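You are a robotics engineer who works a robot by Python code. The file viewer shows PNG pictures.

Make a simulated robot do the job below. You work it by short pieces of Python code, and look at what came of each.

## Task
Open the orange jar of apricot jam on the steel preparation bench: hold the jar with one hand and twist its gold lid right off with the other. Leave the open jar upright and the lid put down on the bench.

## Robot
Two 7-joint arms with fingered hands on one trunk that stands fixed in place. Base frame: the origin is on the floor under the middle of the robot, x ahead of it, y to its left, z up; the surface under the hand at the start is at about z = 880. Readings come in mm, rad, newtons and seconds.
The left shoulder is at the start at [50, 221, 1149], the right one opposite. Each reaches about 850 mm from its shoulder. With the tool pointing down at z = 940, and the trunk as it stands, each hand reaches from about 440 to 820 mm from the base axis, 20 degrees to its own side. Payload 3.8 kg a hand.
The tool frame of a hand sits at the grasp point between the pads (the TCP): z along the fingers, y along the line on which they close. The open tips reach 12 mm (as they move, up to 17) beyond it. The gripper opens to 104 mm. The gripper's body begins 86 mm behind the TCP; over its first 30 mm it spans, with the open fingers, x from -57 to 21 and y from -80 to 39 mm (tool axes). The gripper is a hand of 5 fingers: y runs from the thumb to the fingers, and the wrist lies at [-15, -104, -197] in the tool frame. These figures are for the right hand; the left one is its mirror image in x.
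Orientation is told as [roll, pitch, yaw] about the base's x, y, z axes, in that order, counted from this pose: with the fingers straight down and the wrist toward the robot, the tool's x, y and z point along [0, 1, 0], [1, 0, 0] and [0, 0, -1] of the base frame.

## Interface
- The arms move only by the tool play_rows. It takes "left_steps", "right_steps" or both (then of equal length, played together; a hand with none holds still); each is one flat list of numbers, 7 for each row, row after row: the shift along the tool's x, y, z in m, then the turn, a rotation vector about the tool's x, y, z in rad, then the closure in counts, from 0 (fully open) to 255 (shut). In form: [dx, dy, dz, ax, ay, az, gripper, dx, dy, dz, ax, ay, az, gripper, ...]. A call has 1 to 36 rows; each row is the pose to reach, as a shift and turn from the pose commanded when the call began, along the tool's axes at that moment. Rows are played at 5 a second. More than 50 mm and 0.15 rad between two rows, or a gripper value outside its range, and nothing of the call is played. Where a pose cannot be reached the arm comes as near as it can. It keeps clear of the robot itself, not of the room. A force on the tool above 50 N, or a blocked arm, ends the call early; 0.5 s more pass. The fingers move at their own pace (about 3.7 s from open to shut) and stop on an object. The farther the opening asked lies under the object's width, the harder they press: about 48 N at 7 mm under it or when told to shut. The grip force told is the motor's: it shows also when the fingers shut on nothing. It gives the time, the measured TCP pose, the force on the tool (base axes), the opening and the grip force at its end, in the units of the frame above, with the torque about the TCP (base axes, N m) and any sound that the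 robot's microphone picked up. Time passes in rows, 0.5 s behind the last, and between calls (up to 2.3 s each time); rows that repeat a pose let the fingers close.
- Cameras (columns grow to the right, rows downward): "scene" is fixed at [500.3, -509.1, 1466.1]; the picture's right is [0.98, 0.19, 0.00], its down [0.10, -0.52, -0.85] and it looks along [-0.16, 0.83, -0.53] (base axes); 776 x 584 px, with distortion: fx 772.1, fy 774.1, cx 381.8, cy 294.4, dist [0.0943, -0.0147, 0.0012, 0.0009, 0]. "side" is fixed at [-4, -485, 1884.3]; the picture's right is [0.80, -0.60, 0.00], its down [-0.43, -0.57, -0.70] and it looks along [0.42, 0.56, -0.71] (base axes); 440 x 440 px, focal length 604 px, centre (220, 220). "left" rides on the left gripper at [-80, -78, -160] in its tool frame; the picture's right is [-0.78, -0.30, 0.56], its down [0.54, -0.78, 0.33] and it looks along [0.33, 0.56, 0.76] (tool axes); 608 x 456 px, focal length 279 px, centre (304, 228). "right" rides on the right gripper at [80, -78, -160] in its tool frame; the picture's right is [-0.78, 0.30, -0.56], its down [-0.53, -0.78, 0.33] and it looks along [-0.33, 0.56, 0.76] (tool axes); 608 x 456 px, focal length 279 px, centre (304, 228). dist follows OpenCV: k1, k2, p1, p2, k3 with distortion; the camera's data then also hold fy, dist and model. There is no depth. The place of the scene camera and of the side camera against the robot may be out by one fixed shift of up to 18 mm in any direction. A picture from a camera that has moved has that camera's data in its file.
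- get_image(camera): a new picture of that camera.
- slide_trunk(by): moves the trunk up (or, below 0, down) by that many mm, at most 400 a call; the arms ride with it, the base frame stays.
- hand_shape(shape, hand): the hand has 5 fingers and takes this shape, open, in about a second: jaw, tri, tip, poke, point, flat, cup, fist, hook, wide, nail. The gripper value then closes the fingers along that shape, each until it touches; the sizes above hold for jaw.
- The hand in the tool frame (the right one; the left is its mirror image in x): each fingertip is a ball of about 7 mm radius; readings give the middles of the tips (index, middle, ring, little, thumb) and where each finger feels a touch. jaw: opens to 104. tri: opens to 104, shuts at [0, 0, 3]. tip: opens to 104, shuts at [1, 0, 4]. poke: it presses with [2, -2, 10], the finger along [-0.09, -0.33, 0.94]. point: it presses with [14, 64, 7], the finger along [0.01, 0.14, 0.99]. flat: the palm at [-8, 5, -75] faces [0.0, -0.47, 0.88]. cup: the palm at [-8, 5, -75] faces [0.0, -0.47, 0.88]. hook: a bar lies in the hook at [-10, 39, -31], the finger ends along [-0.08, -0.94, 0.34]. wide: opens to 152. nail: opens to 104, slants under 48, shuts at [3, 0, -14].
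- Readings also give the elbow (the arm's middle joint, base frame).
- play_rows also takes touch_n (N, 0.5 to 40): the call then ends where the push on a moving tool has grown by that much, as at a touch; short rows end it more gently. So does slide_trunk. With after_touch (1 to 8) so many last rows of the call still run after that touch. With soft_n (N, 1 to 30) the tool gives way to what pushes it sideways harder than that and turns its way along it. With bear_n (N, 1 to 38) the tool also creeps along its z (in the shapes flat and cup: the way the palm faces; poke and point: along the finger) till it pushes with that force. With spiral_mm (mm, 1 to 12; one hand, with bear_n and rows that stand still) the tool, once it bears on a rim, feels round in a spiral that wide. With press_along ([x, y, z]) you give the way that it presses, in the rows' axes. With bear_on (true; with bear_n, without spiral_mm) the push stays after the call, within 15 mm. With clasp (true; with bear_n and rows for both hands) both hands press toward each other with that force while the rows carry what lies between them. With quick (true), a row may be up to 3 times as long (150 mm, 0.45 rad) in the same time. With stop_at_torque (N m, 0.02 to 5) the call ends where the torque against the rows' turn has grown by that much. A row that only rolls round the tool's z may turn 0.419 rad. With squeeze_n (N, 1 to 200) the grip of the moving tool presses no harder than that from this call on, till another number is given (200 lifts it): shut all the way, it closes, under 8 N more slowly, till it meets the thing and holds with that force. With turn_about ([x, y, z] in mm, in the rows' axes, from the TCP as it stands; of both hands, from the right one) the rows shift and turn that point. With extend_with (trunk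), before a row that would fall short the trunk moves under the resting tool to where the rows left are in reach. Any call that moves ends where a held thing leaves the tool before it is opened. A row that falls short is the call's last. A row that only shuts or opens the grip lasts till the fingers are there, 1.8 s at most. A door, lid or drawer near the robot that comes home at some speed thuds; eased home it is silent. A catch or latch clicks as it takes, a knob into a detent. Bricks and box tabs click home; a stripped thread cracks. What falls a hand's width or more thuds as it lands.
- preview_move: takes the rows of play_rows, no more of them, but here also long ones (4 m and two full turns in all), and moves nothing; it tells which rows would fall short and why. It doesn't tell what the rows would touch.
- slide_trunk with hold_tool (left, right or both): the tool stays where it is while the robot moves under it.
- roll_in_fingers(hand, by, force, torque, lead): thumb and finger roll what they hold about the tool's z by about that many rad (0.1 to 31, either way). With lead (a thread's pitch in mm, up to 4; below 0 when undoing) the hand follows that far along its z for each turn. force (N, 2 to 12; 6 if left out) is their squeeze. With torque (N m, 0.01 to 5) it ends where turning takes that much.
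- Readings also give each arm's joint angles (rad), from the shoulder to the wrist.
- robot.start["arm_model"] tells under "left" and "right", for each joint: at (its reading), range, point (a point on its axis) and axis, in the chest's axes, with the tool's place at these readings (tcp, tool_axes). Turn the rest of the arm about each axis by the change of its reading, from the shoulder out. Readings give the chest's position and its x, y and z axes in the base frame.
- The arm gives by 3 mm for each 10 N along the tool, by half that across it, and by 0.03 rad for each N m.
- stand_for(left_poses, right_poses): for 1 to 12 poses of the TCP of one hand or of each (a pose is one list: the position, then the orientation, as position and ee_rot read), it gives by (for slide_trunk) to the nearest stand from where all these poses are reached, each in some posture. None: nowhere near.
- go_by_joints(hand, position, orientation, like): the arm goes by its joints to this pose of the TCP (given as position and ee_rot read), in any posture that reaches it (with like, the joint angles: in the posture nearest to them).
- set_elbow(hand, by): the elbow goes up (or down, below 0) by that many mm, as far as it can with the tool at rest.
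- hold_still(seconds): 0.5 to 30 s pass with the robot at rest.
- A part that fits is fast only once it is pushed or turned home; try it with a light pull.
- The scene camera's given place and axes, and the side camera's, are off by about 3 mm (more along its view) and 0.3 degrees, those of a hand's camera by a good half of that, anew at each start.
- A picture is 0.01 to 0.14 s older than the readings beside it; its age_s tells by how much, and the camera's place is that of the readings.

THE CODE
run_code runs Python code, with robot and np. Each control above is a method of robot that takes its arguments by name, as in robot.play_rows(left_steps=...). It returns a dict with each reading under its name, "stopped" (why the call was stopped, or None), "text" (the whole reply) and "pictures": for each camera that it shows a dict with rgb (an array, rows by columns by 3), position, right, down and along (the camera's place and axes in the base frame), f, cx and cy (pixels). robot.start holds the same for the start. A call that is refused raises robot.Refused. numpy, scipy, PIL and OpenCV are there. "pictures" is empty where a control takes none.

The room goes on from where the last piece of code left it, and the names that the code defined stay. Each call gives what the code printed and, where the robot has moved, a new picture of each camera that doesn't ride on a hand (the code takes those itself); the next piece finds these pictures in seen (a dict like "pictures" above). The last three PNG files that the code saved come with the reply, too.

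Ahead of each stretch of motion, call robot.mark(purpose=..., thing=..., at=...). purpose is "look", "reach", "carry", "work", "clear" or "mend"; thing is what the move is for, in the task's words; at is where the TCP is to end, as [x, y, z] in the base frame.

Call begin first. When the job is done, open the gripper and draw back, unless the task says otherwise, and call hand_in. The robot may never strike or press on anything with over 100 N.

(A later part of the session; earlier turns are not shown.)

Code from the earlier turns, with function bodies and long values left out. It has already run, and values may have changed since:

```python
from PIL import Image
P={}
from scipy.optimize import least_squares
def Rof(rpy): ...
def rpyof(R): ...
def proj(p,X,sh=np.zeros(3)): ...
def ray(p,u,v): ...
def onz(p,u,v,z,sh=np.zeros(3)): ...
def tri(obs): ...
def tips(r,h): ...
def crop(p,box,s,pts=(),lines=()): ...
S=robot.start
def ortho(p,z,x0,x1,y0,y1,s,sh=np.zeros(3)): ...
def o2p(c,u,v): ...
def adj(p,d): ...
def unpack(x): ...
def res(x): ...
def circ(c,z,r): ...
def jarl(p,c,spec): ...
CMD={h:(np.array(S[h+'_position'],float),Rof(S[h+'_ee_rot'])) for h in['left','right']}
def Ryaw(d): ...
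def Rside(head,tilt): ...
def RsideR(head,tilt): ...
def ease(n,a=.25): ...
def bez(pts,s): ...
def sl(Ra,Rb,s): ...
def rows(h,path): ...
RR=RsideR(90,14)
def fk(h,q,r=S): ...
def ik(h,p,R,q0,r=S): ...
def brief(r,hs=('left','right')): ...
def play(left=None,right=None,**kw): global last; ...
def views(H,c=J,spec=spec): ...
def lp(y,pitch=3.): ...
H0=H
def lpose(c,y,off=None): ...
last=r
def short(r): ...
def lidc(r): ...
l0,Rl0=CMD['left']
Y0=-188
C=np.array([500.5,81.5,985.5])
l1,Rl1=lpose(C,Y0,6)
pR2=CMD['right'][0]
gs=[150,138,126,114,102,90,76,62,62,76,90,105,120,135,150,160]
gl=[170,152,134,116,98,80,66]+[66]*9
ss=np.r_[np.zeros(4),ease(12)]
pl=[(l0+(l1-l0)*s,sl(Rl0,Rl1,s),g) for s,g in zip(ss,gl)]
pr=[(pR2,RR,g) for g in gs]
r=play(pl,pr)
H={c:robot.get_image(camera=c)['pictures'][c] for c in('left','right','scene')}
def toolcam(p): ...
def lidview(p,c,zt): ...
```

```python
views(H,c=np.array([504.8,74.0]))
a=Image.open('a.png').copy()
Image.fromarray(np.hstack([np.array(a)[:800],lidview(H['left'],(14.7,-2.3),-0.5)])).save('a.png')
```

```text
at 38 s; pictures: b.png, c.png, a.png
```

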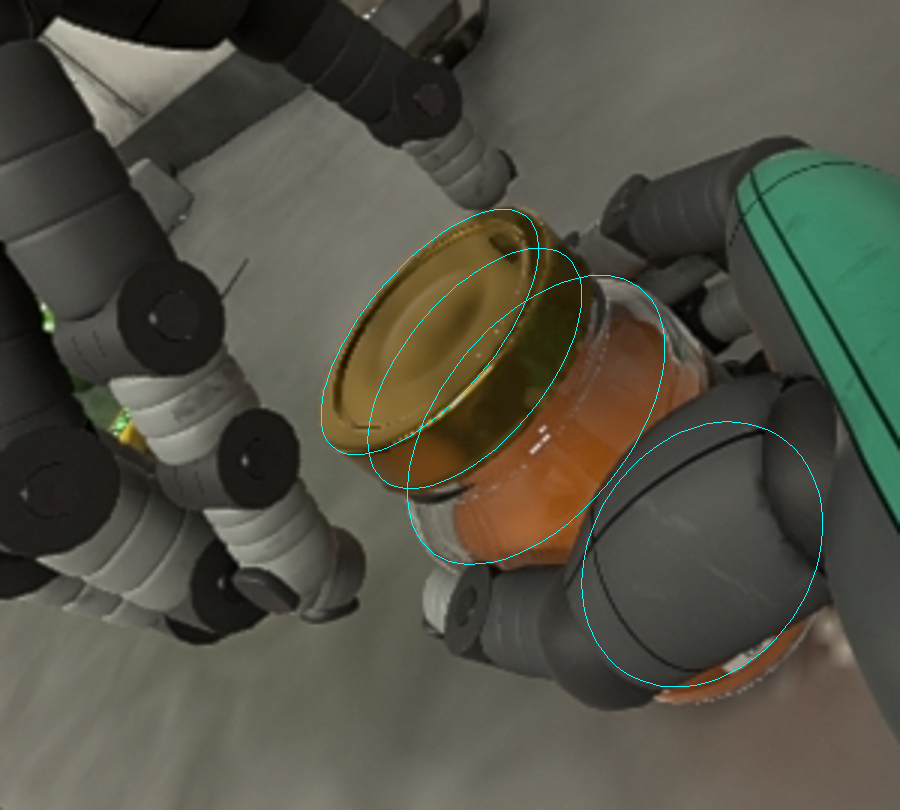

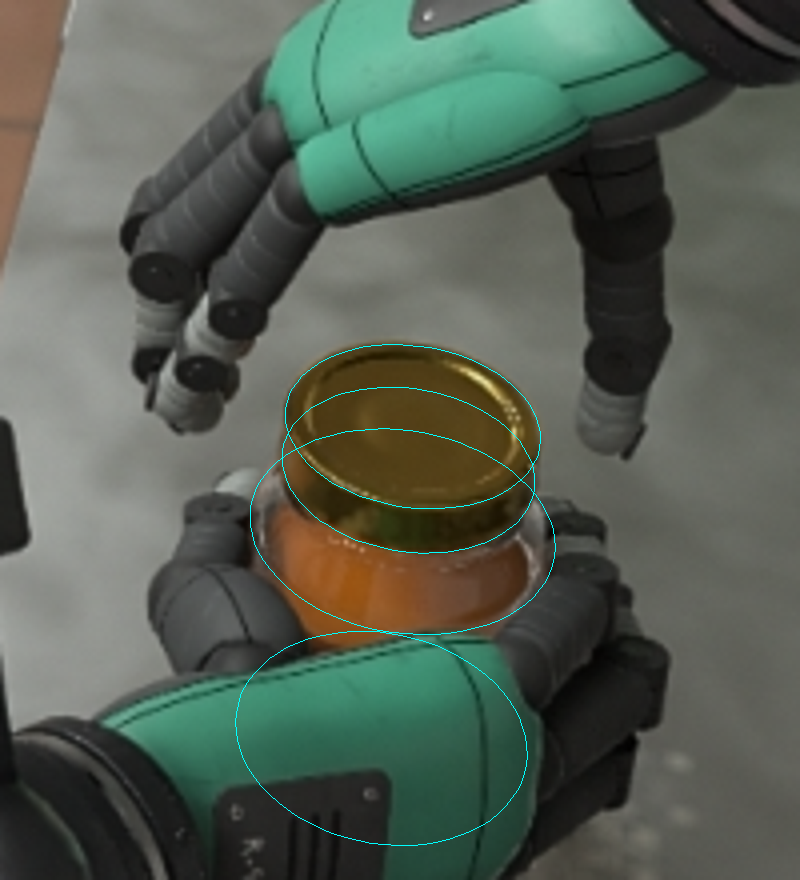

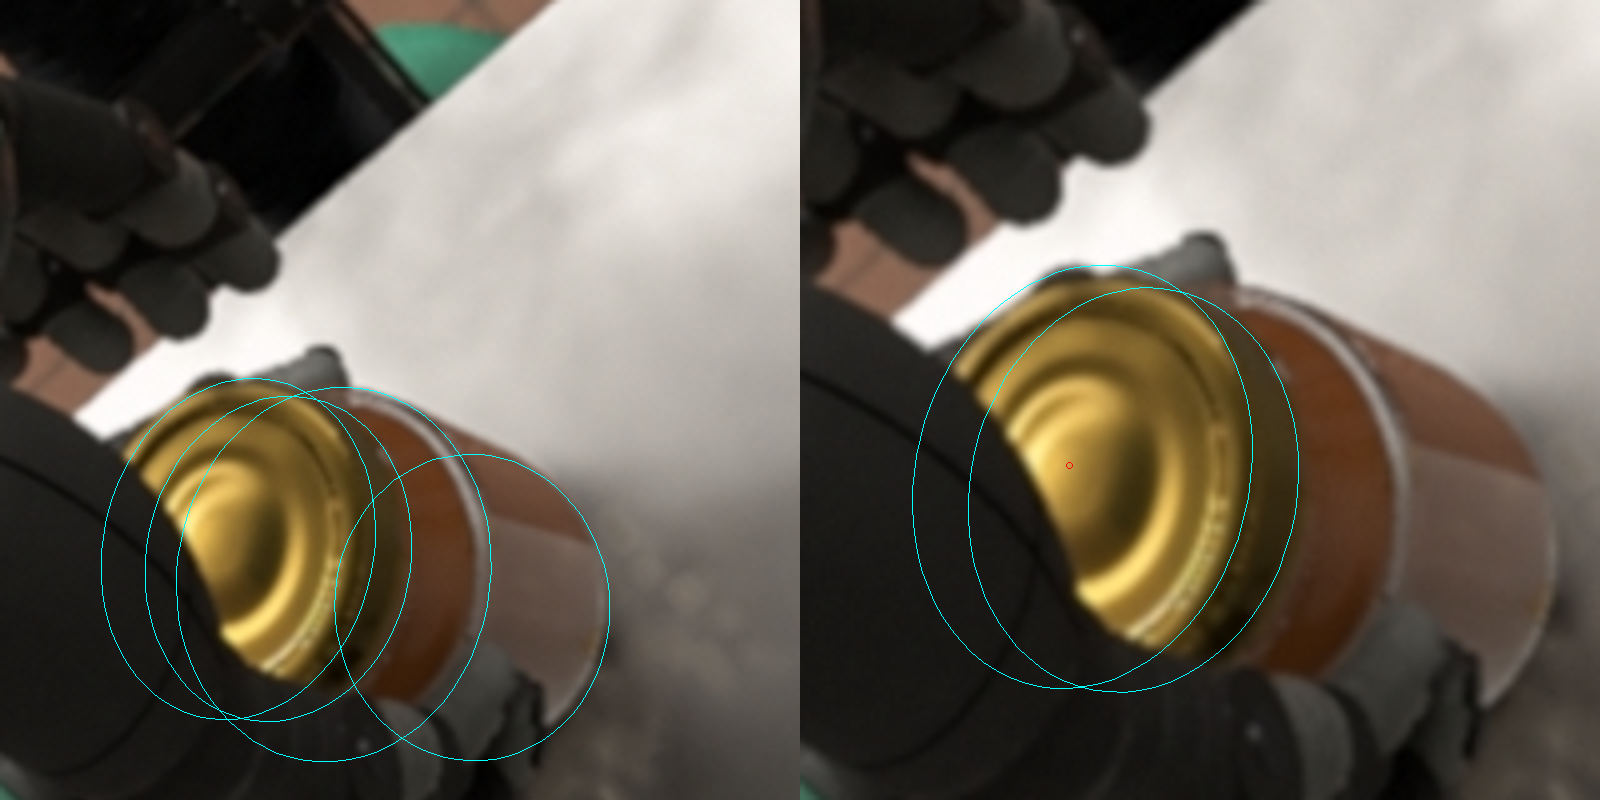

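```python
l0,Rl=CMD['left']
l1=l0+Rl@np.array([10.2,-3.2,2.5])
robot.mark(purpose='reach',thing='gold lid',at=[round(float(v)) for v in l1])
r=play([(l0+(l1-l0)*s,Rl,66+34*s) for s in ease(4)]);print(l1);short(r)
H={c:robot.get_image(camera=c)['pictures'][c] for c in('left','right','scene')};views(H,spec=[])
Image.fromarray(np.hstack([lidview(H0['left'],(0,.5),-3.2),lidview(H['left'],(5,0.5),-2)])).save('a.png')
```

```text
[503.084  76.896 983.   ]
t 38.9 None []
  left [504.1, 77.3, 983.3] [  0.1   0.2 172.7] F [-0.1, -0.8, -0.7] T [-0.01, 0.0, 0.01] w 66.0 0.0
     tips [[-6.1, 39.9, 4.0], [11.2, 39.0, 4.0], [27.1, 39.5, -0.4], [43.2, 41.1, -12.8], [1.4, -43.4, 2.9]]
     touch None
  right [501.7, 80.7, 943.4] [75.9  0.7  0.1] F [-0.2, -0.9, -0.6] T [0.0, 0.01, -0.01] w 48.7 48.0
     tips [[6.8, 36.2, 4.2], [-10.4, 38.2, 3.8], [-26.7, 41.0, 0.2], [-41.6, 38.6, -12.2], [0.2, -35.2, 3.0]]
     touch [[5.6, 33.3, 2.6], [-11.1, 33.7, 2.4], [-28.0, 37.3, -1.3], [-41.4, 34.5, -14.1], [0.2, -32.2, -1.3]]
at 39 s; pictures: scene, side, b.png, c.png, a.png
```

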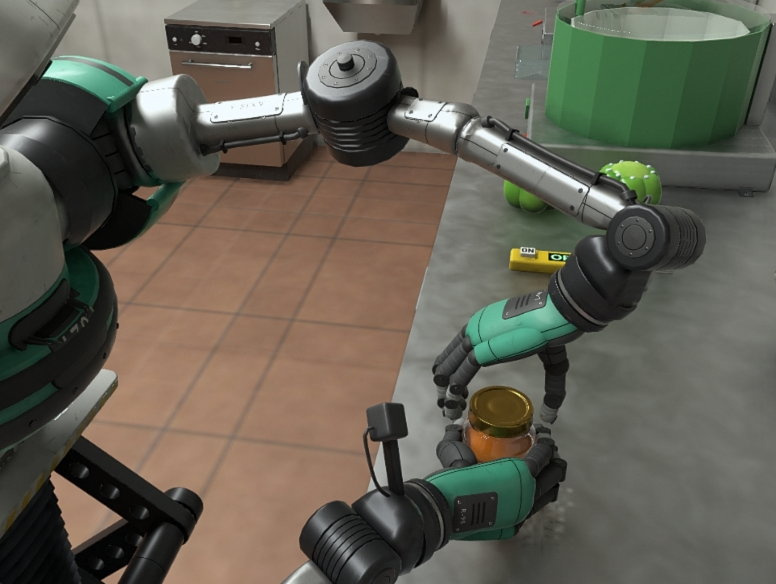

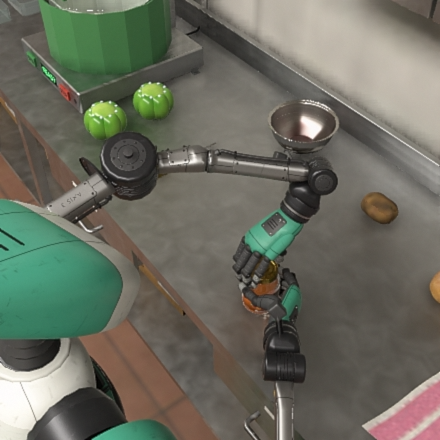

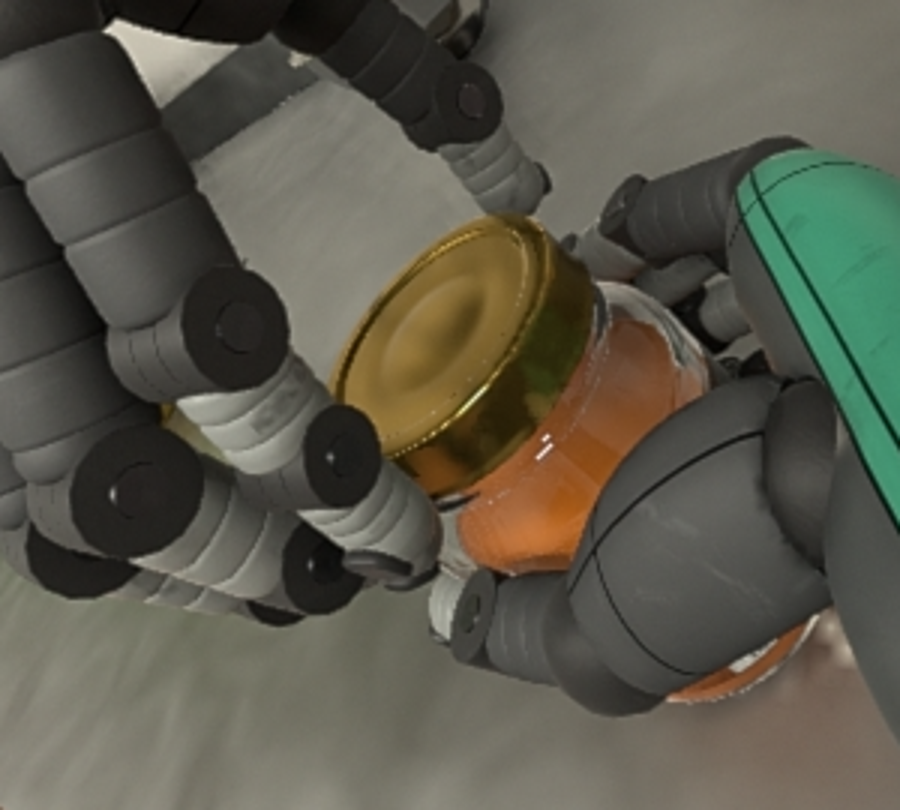

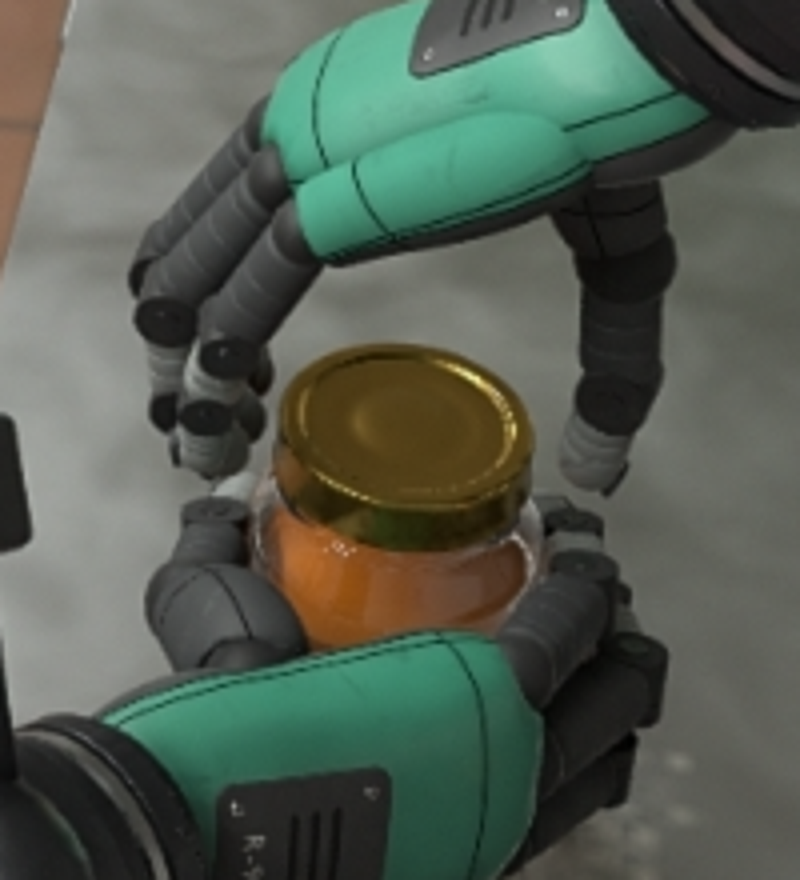

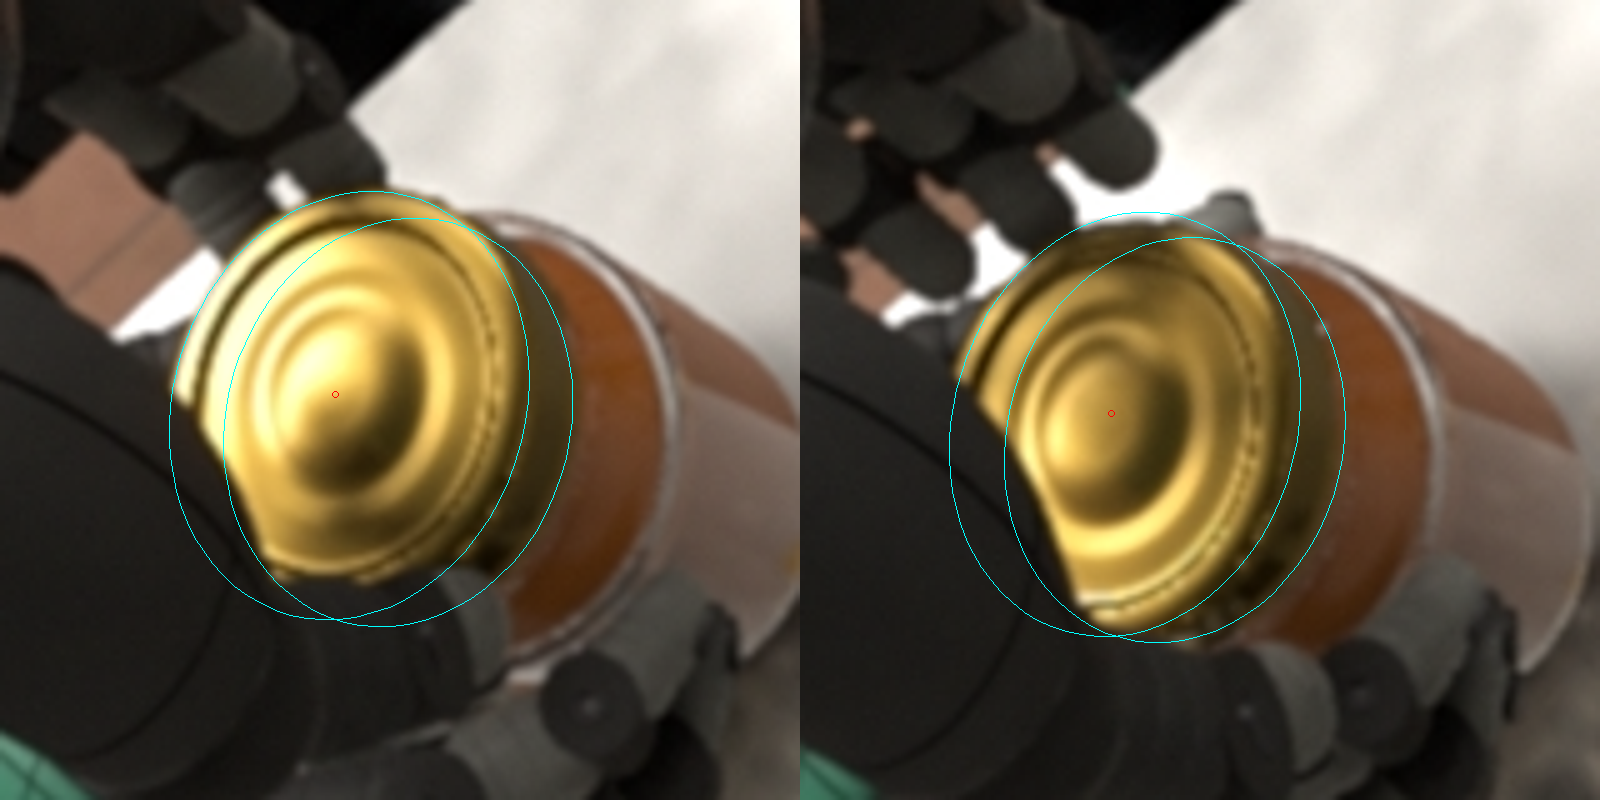

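```python
l0,Rl=CMD['left']
l1=l0+Rl@np.array([1.2,0,0])
G=175
r=play([(l1,Rl,g) for g in(118,137,156,G,G,G)]+[(l1-[0,0,d],Rl,G) for d in(1.5,3)]);short(r)
def lidc(r):
    T=np.array(r['left_fingertips'])[:,:2];to=r.get('left_touch')
    idx=[i for i in(0,1,2,4) if to and to[i] is not None]
    if len(idx)<2: return None
    U=np.array([to[i][:2] for i in idx])
    s=least_squares(lambda c:np.r_[np.linalg.norm(T[idx]-c,axis=1)-34.3,np.linalg.norm(U-c,axis=1)-30],[5,0]);return s.x
def look(c=(5,0),zt=-3.2):
    global H
    H={c_:robot.get_image(camera=c_)['pictures'][c_] for c_ in('left','right','scene')};views(H,spec=[])
    lidview(H['left'],c,zt).save('a.png')
print(lidc(r));look()
```

```text
t 41.4 None []
  left [504.2, 75.9, 983.9] [ -0.2   0.4 172.5] F [1.4, 3.9, 4.9] T [0.03, 0.04, -0.16] w 40.9 47.9
     tips [[-5.9, 31.5, 4.0], [11.9, 36.5, 4.0], [29.5, 30.2, 0.3], [42.5, 29.8, -13.6], [-1.1, -30.8, 3.3]]
     touch [[-3.7, 28.6, 3.9], [11.2, 31.1, 3.7], [25.9, 27.0, -0.4], None, [-0.4, -27.8, 1.9]]
  right [502.1, 81.5, 943.8] [76.1  0.7  0.4] F [-3.2, -2.4, -1.3] T [0.06, -0.02, 0.11] w 48.7 48.0
     tips [[6.8, 36.2, 4.2], [-10.4, 38.2, 3.8], [-26.7, 41.0, 0.2], [-42.3, 39.7, -11.9], [0.2, -35.2, 3.0]]
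     touch [[6.2, 33.2, 2.3], [-11.3, 34.1, 2.1], [-27.9, 36.8, -0.7], [-41.6, 34.7, -15.9], [-0.3, -32.3, -1.8]]
[9.975 1.485]
at 41 s; pictures: scene, side, b.png, c.png, a.png
```

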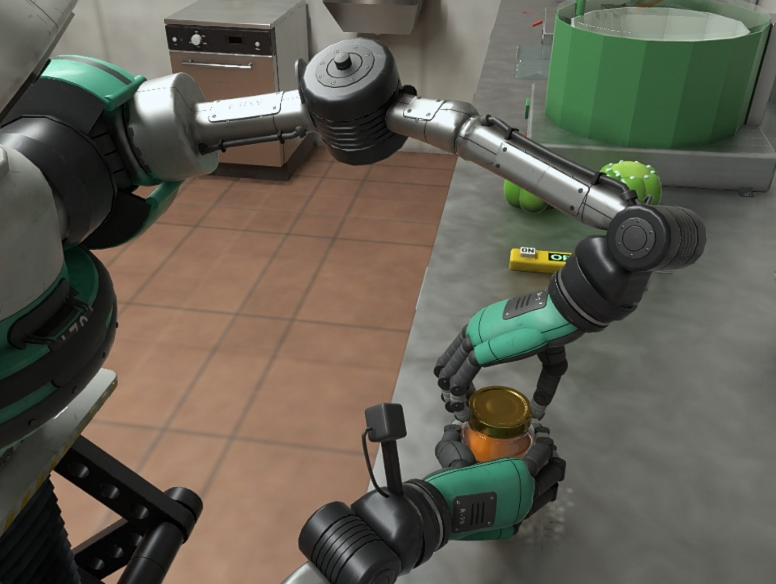

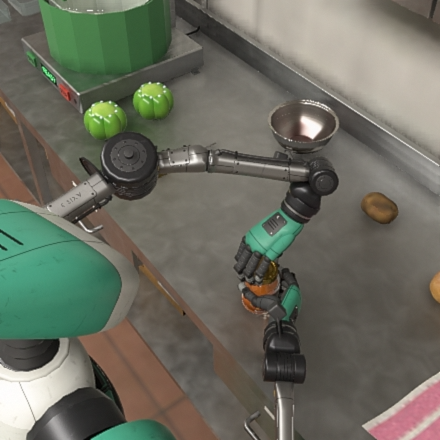

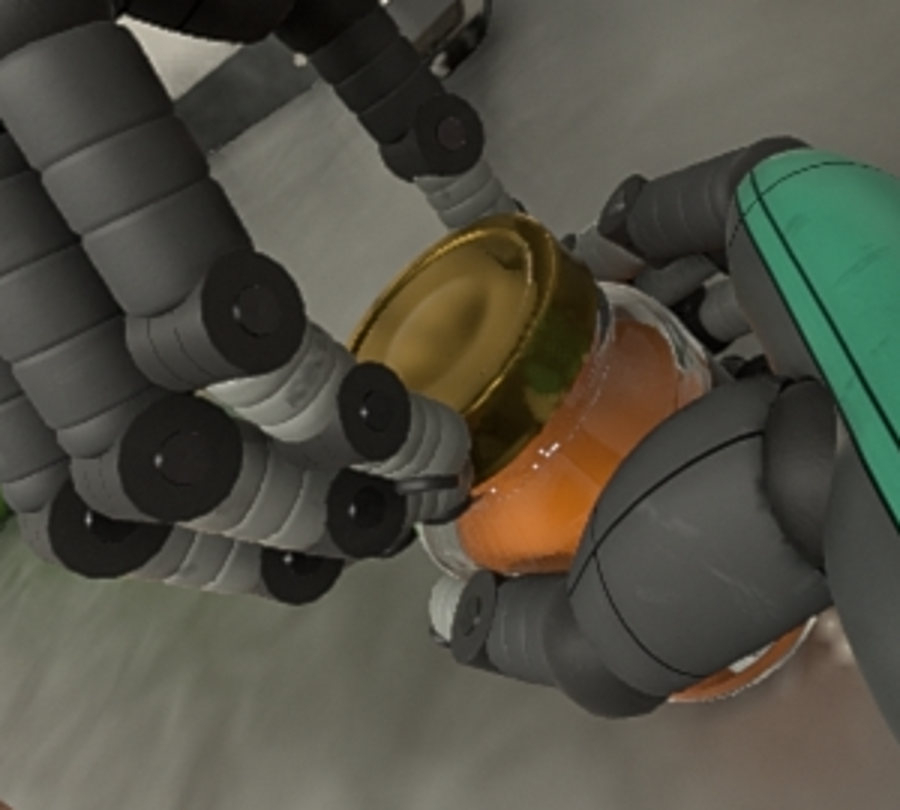

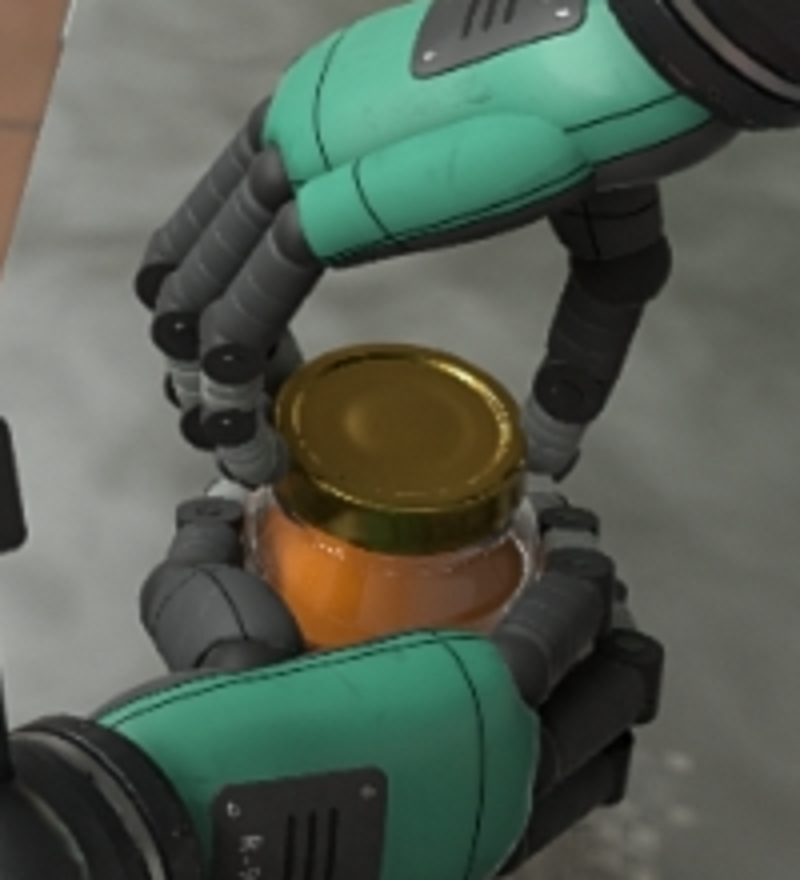

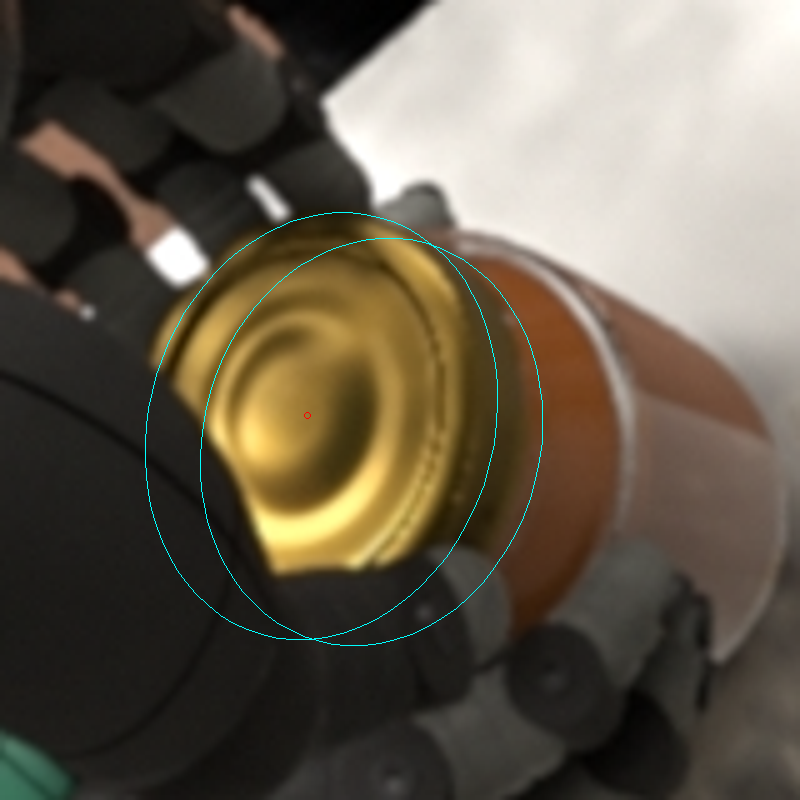

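```python
YAW=Y0
def twist(d,n,piv=(8,1),shift=(0,0,0),g=None,**kw):
    global YAW
    p0,Ra=CMD['left'];pv=np.r_[piv,0];c=p0+Ra@pv
    path=[]
    for s in ease(n,.25):
        R=Ryaw(YAW+d*s);path.append((c+np.array(shift)*s-R@pv,R,g or G))
    r=play(path,**kw)
    if r['stopped']:
        y=np.degrees(r['left_ee_rot'][2]);YAW=y+360*round((YAW+d/2-y)/360)
    else: YAW+=d
    short(r);R=Ryaw(YAW);print('  yaw',YAW,'centre',lidc(r),'F tool',R.T@r['left_contact_force'],'cmd',CMD['left'][0]);return r
robot.mark(purpose='work',thing='gold lid',at=[503,76,984])
r=twist(9,3,shift=(0,0,-1.5));look((8,1))
```

```text
t 42.3 None []
  left [503.4, 78.0, 983.8] [  -0.2    0.4 -179.3] F [1.4, 9.0, 9.4] T [0.01, 0.17, -0.51] w 40.2 48.5
     tips [[-7.2, 30.6, 4.3], [10.7, 36.8, 3.9], [27.3, 31.4, 0.5], [42.5, 29.8, -13.6], [3.4, -30.6, 3.4]]
     touch [[-4.7, 27.6, 4.0], [9.5, 31.6, 3.5], [25.9, 28.5, 0.6], None, [5.4, -27.5, 1.9]]
  right [501.3, 80.5, 943.0] [76.2  0.4  0.7] F [-1.8, -6.3, 0.7] T [0.08, -0.11, 0.43] w 48.6 48.2
     tips [[6.8, 36.2, 4.2], [-10.4, 38.2, 3.8], [-26.7, 42.6, 0.3], [-41.1, 41.0, -12.4], [0.2, -35.2, 3.0]]
     touch [[6.8, 33.8, 1.1], [-11.5, 33.6, 1.5], [-27.0, 37.3, -0.6], [-41.3, 34.3, -15.7], [-0.2, -31.8, -0.8]]
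  yaw -179 centre [11.226  2.042] F tool [-8.974 -1.557 -9.4  ] cmd [501.674  75.94  978.5  ]
at 42 s; pictures: scene, side, b.png, c.png, a.png
```

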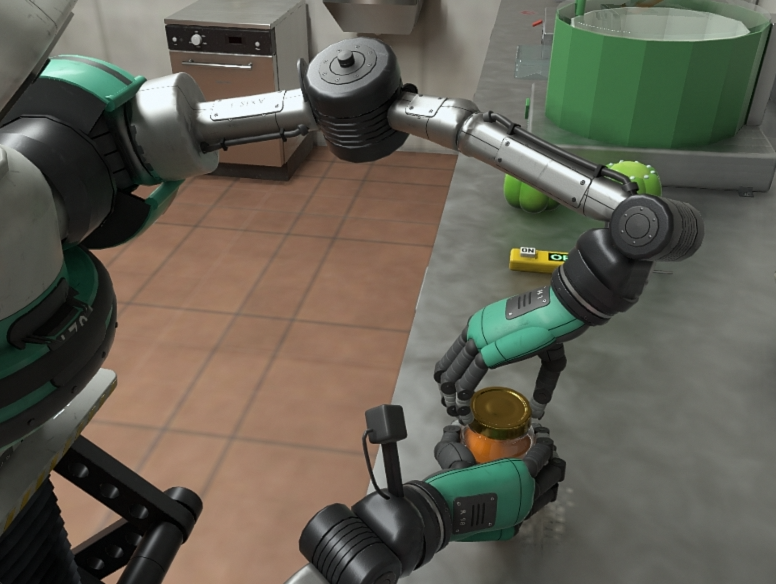

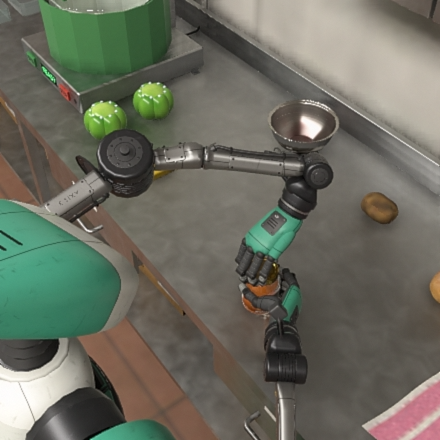

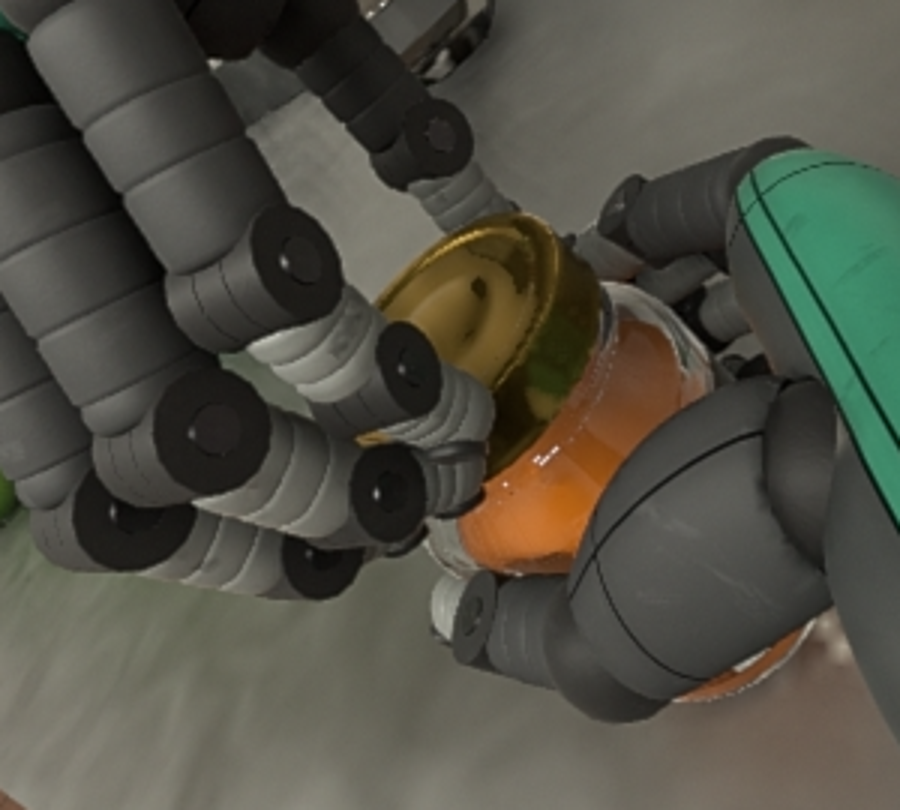

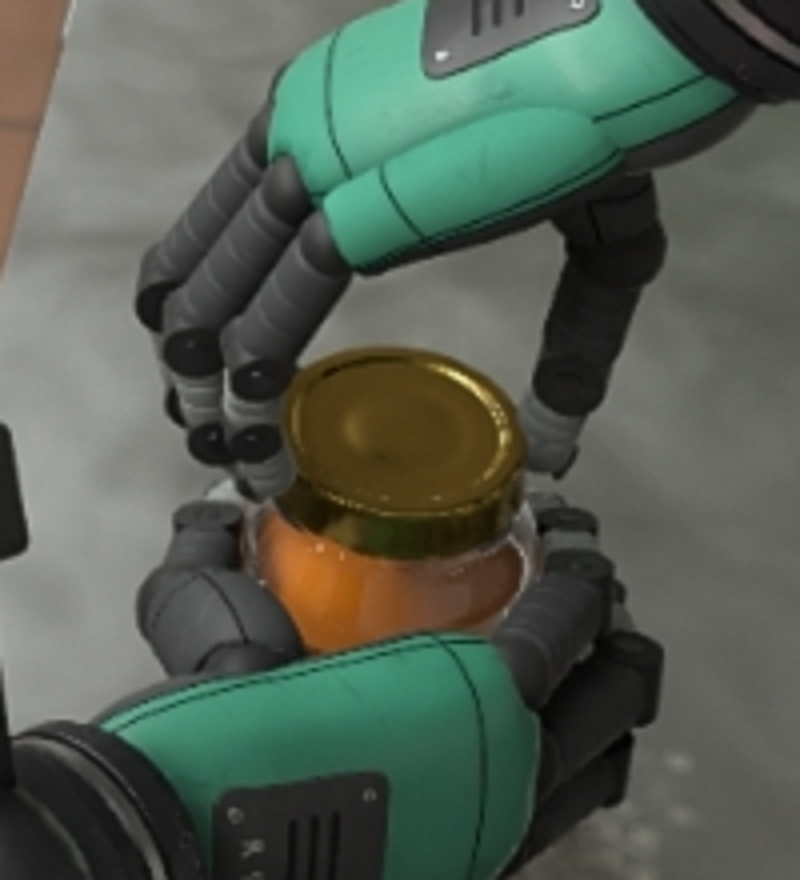

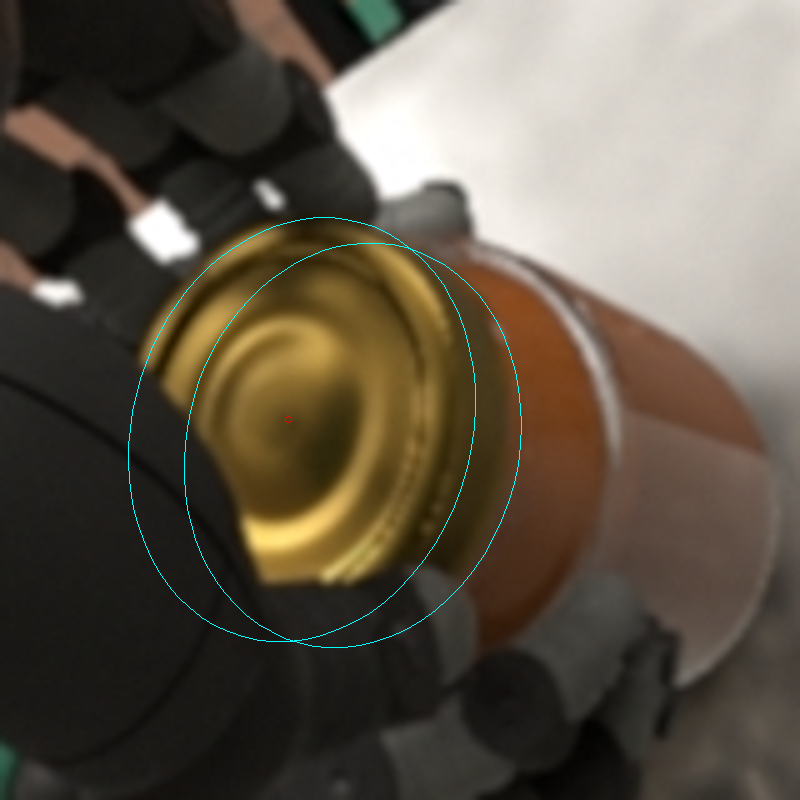

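```python
r=twist(9,3,piv=(11,14),shift=(0,0,-1.));look((11,2))
```

```text
t 43.4 None []
  left [501.5, 79.5, 982.6] [  -0.2    0.1 -170.8] F [0.2, 7.2, 10.2] T [-0.01, 0.17, -0.69] w 39.6 47.4
     tips [[-7.7, 27.7, 3.0], [9.2, 35.7, 2.9], [28.4, 32.8, -0.3], [42.3, 30.1, -13.3], [6.7, -31.9, 2.4]]
     touch [[-5.2, 26.2, 3.2], [8.7, 33.0, 3.7], [26.6, 29.0, -0.8], None, [8.2, -28.4, 2.5]]
  right [501.0, 80.3, 942.7] [76.1  0.5  1. ] F [-1.1, -6.3, 0.5] T [0.04, -0.06, 0.65] w 48.2 47.9
     tips [[6.8, 36.2, 4.2], [-10.4, 38.2, 3.8], [-26.7, 42.6, 0.3], [-41.1, 41.0, -12.4], [0.1, -35.5, 2.4]]
     touch [[7.4, 33.5, 1.2], [-10.5, 34.4, 2.6], [-26.7, 36.9, -1.1], [-41.9, 35.2, -16.0], [-0.2, -32.0, 0.4]]
  yaw -170 centre [13.394  1.931] F tool [ -7.056  -1.447 -10.2  ] cmd [499.745  77.962 977.5  ]
at 43 s; pictures: scene, side, b.png, c.png, a.png
```

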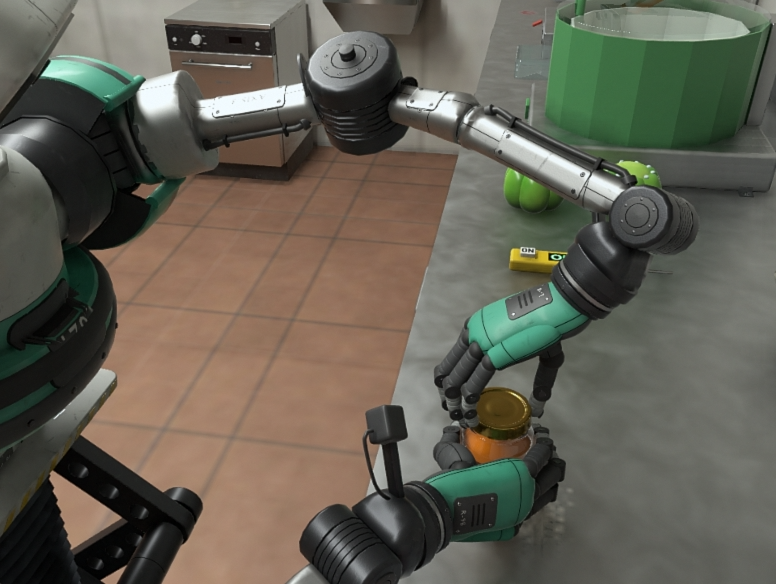

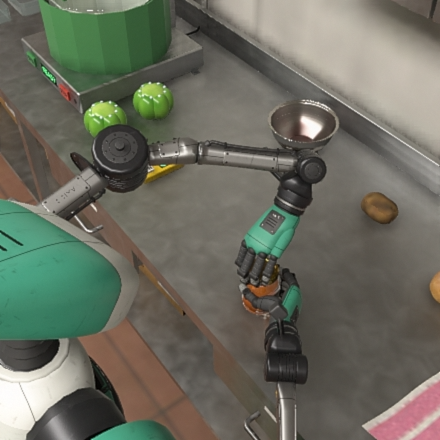

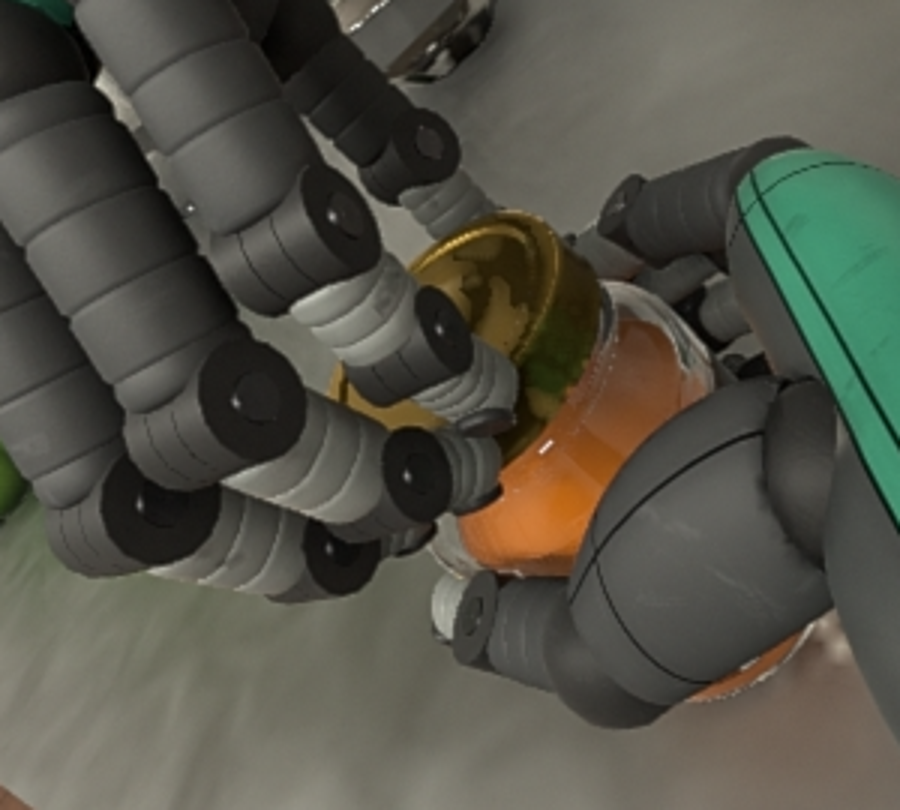

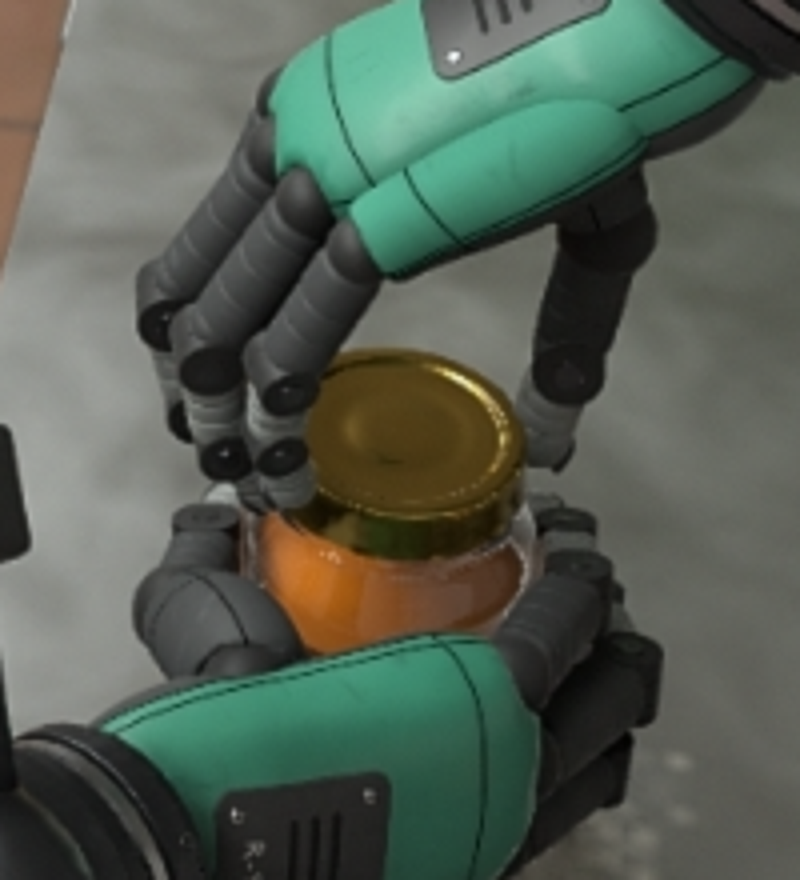

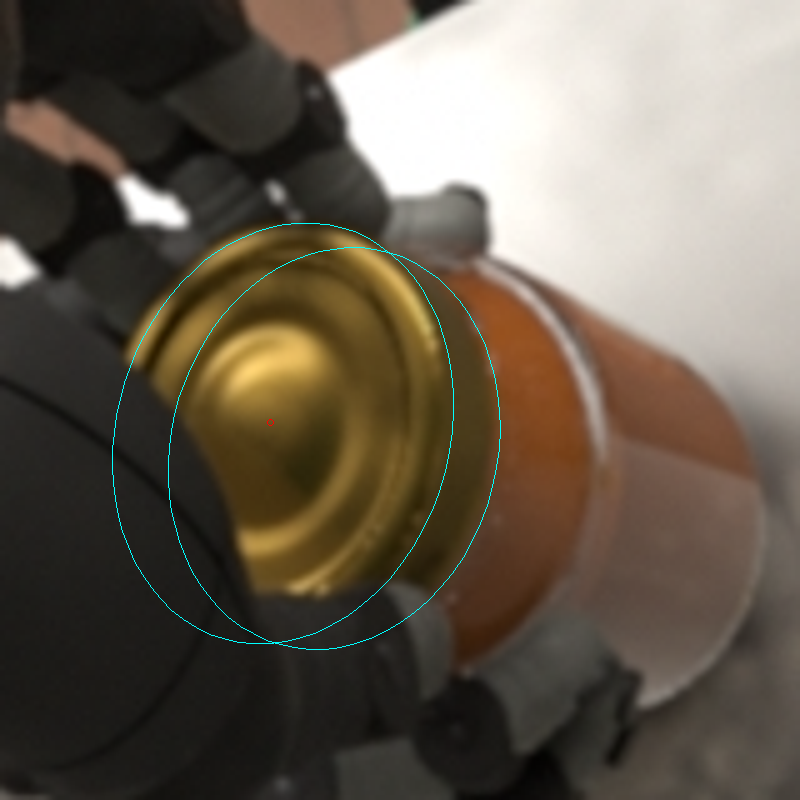

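```python
r=twist(10,3,piv=(13,6),g=185);look((13,2))
```

```text
t 45.0 stopped in row 3 (left hand): the held thing left the tool; the commanded pose is now the measured one []
  left [496.2, 80.8, 983.3] [  -0.2   -0.1 -159.6] F [-5.0, 5.1, 0.9] T [0.02, 0.03, 0.08] w 33.0 0.1
     tips [[-5.9, 21.2, 3.9], [11.0, 20.6, 4.6], [27.3, 22.9, 0.3], [43.2, 24.4, -13.5], [1.8, -34.0, 4.5]]
     touch [None, None, [28.2, 19.4, 2.3], None, [7.3, -31.8, 4.0]]
  right [510.1, 75.7, 946.2] [76.4  1.  -0.3] F [5.1, -5.2, -0.4] T [0.12, 0.18, -0.09] w 48.9 47.6
     tips [[4.7, 40.4, 3.5], [-12.0, 39.1, 3.5], [-27.9, 40.5, -0.6], [-41.8, 38.7, -12.7], [5.8, -31.0, 2.0]]
     touch [[5.8, 36.0, 0.7], [-12.2, 36.1, 3.2], [-27.8, 36.0, -1.2], [-41.1, 33.1, -11.1], [5.6, -26.9, 0.4]]
  yaw -159.5687459439343 centre [ 4.797 -1.042] F tool [-6.525  2.905 -0.9  ] cmd [496.2  80.8 983.3]
at 45 s; pictures: scene, side, b.png, c.png, a.png
```

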